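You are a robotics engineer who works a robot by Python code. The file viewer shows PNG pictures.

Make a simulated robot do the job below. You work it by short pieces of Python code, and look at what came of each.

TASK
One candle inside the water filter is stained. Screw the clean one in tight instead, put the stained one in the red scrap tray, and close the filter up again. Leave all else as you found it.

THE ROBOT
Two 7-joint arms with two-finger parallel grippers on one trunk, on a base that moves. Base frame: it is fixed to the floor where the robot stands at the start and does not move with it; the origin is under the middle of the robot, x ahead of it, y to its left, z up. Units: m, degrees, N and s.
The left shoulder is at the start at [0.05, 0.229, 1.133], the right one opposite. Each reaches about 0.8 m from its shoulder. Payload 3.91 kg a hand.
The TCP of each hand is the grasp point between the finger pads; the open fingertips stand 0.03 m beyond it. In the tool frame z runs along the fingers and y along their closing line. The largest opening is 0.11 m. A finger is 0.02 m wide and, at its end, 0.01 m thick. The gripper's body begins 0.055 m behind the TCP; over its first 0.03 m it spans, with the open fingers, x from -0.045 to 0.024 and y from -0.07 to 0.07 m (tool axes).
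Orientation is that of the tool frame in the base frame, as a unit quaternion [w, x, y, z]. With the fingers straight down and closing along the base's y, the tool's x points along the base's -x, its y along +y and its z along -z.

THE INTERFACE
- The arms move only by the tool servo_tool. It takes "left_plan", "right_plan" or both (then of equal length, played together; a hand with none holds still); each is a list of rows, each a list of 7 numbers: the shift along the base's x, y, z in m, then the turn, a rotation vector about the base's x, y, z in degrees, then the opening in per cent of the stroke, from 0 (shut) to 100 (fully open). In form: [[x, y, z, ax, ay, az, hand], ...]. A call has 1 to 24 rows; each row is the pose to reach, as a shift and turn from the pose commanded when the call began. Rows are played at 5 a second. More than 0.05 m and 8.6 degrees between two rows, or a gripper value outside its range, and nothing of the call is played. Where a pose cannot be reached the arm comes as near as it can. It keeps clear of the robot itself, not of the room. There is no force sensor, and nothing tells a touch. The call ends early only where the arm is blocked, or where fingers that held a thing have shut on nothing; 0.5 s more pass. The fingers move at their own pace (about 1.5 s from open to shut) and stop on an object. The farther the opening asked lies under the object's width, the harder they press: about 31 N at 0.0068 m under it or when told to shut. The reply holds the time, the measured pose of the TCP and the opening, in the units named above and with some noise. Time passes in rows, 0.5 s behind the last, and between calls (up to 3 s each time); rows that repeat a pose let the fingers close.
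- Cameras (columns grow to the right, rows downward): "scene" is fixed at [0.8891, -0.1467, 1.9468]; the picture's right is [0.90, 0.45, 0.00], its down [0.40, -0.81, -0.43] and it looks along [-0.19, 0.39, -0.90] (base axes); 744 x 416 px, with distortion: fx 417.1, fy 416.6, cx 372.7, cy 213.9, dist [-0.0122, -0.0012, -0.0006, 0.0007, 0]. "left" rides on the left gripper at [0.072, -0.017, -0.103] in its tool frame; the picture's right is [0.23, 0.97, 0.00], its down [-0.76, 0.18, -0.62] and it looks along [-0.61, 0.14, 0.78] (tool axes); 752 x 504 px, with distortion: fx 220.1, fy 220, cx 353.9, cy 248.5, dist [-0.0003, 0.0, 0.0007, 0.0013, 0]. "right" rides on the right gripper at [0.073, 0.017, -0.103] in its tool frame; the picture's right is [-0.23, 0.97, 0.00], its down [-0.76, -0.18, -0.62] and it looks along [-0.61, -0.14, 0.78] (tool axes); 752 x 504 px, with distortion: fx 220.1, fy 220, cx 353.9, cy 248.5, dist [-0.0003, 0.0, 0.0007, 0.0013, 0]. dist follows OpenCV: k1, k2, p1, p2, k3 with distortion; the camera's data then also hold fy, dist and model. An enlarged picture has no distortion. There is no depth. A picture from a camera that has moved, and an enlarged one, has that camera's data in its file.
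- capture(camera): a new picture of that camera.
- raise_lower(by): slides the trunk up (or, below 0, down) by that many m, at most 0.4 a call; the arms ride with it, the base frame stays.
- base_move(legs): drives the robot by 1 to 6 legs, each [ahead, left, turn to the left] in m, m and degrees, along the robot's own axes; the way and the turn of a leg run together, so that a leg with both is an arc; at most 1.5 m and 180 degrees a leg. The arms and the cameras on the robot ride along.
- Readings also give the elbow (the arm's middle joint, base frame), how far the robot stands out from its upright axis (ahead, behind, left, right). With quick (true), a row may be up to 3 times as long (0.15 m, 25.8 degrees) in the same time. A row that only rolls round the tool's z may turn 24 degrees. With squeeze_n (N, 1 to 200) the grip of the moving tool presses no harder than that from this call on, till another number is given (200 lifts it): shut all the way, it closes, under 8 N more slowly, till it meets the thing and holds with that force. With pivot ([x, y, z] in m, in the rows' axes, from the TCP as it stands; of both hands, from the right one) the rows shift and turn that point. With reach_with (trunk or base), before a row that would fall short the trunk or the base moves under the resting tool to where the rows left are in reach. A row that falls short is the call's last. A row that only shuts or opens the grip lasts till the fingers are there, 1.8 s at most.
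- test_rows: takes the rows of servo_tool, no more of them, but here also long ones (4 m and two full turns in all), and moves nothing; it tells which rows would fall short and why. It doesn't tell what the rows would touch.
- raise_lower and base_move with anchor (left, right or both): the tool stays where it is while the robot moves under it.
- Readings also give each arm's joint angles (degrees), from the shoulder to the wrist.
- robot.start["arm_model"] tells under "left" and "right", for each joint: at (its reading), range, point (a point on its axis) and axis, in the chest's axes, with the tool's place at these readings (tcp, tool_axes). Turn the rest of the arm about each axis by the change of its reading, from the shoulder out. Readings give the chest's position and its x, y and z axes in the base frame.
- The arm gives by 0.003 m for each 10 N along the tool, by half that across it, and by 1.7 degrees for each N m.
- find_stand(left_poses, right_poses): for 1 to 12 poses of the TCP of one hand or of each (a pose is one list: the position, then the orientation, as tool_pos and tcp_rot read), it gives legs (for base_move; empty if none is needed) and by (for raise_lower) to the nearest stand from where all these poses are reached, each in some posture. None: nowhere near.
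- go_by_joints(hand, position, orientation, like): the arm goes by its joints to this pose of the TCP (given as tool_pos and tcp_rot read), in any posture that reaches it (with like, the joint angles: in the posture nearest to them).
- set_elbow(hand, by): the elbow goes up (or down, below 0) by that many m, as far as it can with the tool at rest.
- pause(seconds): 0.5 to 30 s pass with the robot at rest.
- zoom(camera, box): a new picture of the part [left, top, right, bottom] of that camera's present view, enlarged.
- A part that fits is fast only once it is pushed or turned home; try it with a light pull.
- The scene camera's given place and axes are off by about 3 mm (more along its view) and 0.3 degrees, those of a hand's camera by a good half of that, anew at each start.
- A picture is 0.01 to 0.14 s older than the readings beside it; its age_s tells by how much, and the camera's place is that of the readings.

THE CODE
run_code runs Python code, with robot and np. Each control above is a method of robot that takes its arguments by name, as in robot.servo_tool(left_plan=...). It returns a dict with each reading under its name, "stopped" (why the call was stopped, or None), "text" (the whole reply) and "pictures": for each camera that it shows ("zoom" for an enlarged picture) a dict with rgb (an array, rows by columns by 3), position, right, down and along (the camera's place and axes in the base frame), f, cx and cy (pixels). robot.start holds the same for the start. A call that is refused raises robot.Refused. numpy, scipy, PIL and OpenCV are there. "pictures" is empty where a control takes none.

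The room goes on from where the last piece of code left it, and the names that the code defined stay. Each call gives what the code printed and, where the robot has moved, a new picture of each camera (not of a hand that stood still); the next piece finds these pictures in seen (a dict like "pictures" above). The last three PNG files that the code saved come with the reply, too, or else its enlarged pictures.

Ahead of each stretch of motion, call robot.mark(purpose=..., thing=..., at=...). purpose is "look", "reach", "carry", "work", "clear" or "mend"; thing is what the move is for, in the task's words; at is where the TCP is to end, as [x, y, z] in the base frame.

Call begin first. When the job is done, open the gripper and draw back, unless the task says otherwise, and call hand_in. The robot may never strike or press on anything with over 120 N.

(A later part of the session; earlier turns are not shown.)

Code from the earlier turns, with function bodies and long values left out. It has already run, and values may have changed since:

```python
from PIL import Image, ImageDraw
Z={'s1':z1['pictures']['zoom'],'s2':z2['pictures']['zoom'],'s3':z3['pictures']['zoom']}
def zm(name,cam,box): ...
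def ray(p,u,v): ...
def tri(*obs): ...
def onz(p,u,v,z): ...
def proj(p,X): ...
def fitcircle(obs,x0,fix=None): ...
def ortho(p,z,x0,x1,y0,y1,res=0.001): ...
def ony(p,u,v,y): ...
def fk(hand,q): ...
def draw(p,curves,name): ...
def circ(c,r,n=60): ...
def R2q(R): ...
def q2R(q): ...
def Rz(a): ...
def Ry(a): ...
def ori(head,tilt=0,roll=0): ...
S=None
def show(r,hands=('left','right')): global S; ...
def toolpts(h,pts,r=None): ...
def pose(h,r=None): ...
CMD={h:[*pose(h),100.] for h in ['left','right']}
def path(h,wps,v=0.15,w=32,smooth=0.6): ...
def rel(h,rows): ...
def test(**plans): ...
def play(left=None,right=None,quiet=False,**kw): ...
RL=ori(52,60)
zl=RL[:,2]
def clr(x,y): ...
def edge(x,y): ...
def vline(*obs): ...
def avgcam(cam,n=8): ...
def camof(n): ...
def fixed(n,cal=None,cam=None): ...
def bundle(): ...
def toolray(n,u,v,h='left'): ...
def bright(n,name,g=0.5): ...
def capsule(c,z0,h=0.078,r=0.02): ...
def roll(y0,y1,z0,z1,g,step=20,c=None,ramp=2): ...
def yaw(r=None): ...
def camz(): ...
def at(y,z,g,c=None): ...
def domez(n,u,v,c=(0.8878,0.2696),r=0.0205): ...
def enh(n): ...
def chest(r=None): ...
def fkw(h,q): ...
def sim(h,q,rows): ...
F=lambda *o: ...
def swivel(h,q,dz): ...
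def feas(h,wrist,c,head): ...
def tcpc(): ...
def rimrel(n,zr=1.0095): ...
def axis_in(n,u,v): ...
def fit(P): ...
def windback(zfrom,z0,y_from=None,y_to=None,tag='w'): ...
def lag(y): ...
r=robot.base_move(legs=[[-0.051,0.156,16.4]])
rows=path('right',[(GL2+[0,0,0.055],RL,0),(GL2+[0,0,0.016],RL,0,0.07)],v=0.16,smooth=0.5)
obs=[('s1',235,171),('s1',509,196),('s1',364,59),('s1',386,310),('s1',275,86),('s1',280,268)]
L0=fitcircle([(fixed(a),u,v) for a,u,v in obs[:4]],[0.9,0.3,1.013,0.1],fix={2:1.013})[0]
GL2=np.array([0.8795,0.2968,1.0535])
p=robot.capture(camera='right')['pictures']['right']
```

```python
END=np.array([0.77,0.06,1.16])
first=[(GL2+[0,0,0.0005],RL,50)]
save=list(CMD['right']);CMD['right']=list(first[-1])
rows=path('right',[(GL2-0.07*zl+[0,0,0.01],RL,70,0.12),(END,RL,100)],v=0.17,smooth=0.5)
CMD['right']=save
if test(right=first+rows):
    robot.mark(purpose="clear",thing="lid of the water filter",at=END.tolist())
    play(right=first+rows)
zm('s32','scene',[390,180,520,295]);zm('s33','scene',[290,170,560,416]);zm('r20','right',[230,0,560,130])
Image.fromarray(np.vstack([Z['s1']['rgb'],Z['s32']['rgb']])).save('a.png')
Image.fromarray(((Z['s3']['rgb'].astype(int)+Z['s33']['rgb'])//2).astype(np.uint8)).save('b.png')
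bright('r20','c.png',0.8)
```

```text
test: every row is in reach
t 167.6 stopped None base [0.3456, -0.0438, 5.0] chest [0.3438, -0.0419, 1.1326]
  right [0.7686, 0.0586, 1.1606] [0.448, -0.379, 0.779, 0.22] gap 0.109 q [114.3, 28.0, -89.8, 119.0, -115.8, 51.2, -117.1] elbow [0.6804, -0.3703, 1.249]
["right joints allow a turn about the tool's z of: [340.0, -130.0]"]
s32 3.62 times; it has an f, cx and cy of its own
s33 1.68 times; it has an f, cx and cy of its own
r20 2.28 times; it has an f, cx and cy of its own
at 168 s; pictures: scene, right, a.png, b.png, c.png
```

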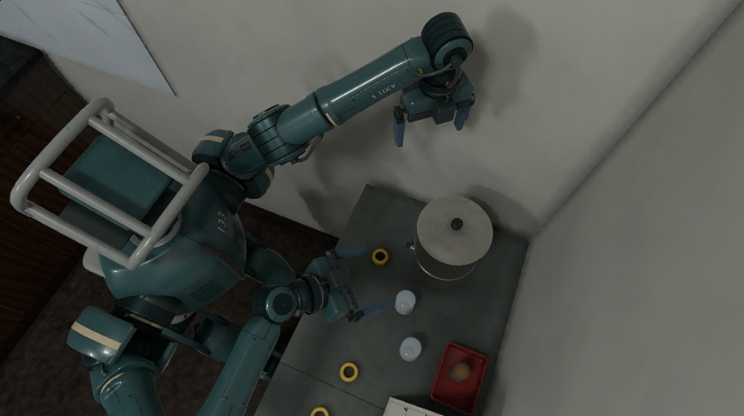

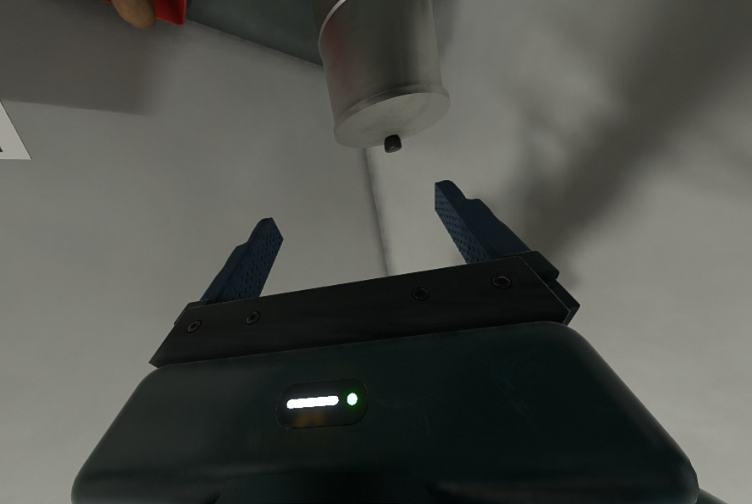

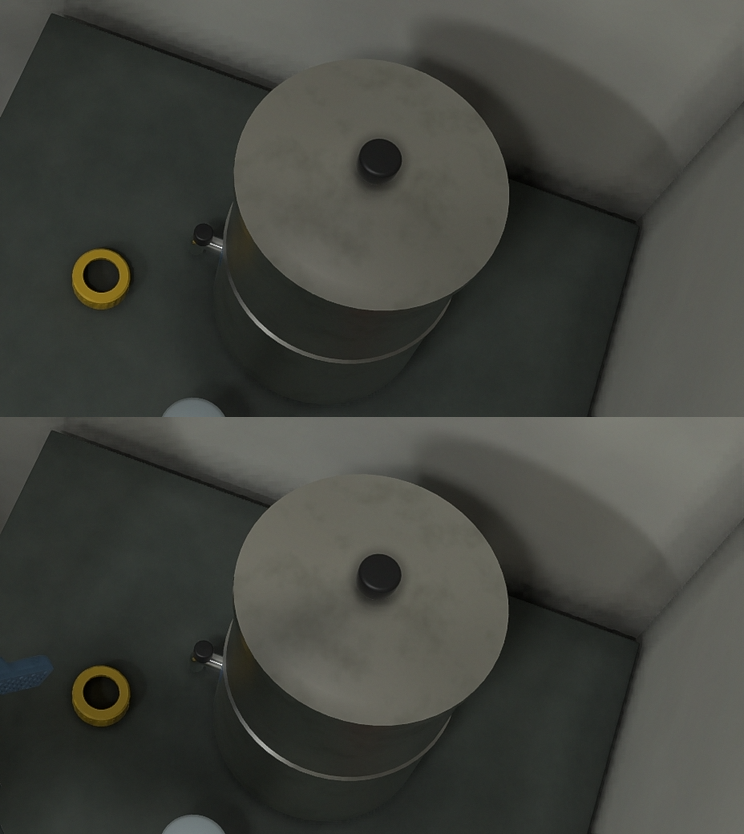

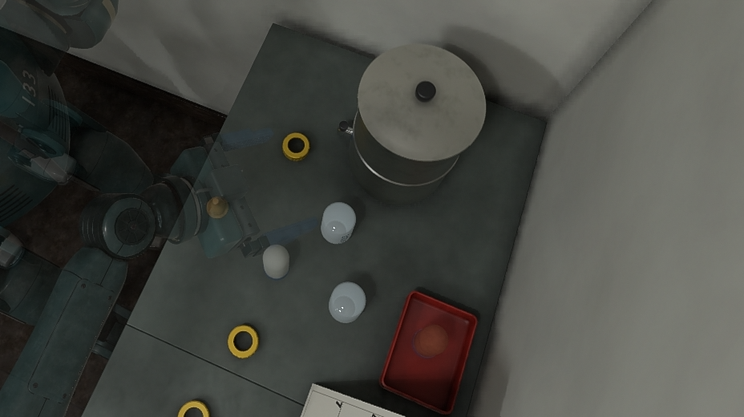

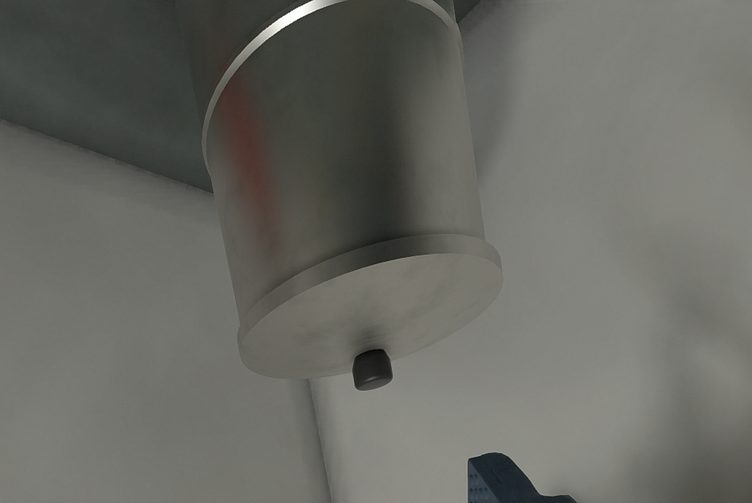

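Request:
hand_in()

```text
Handed in.
```

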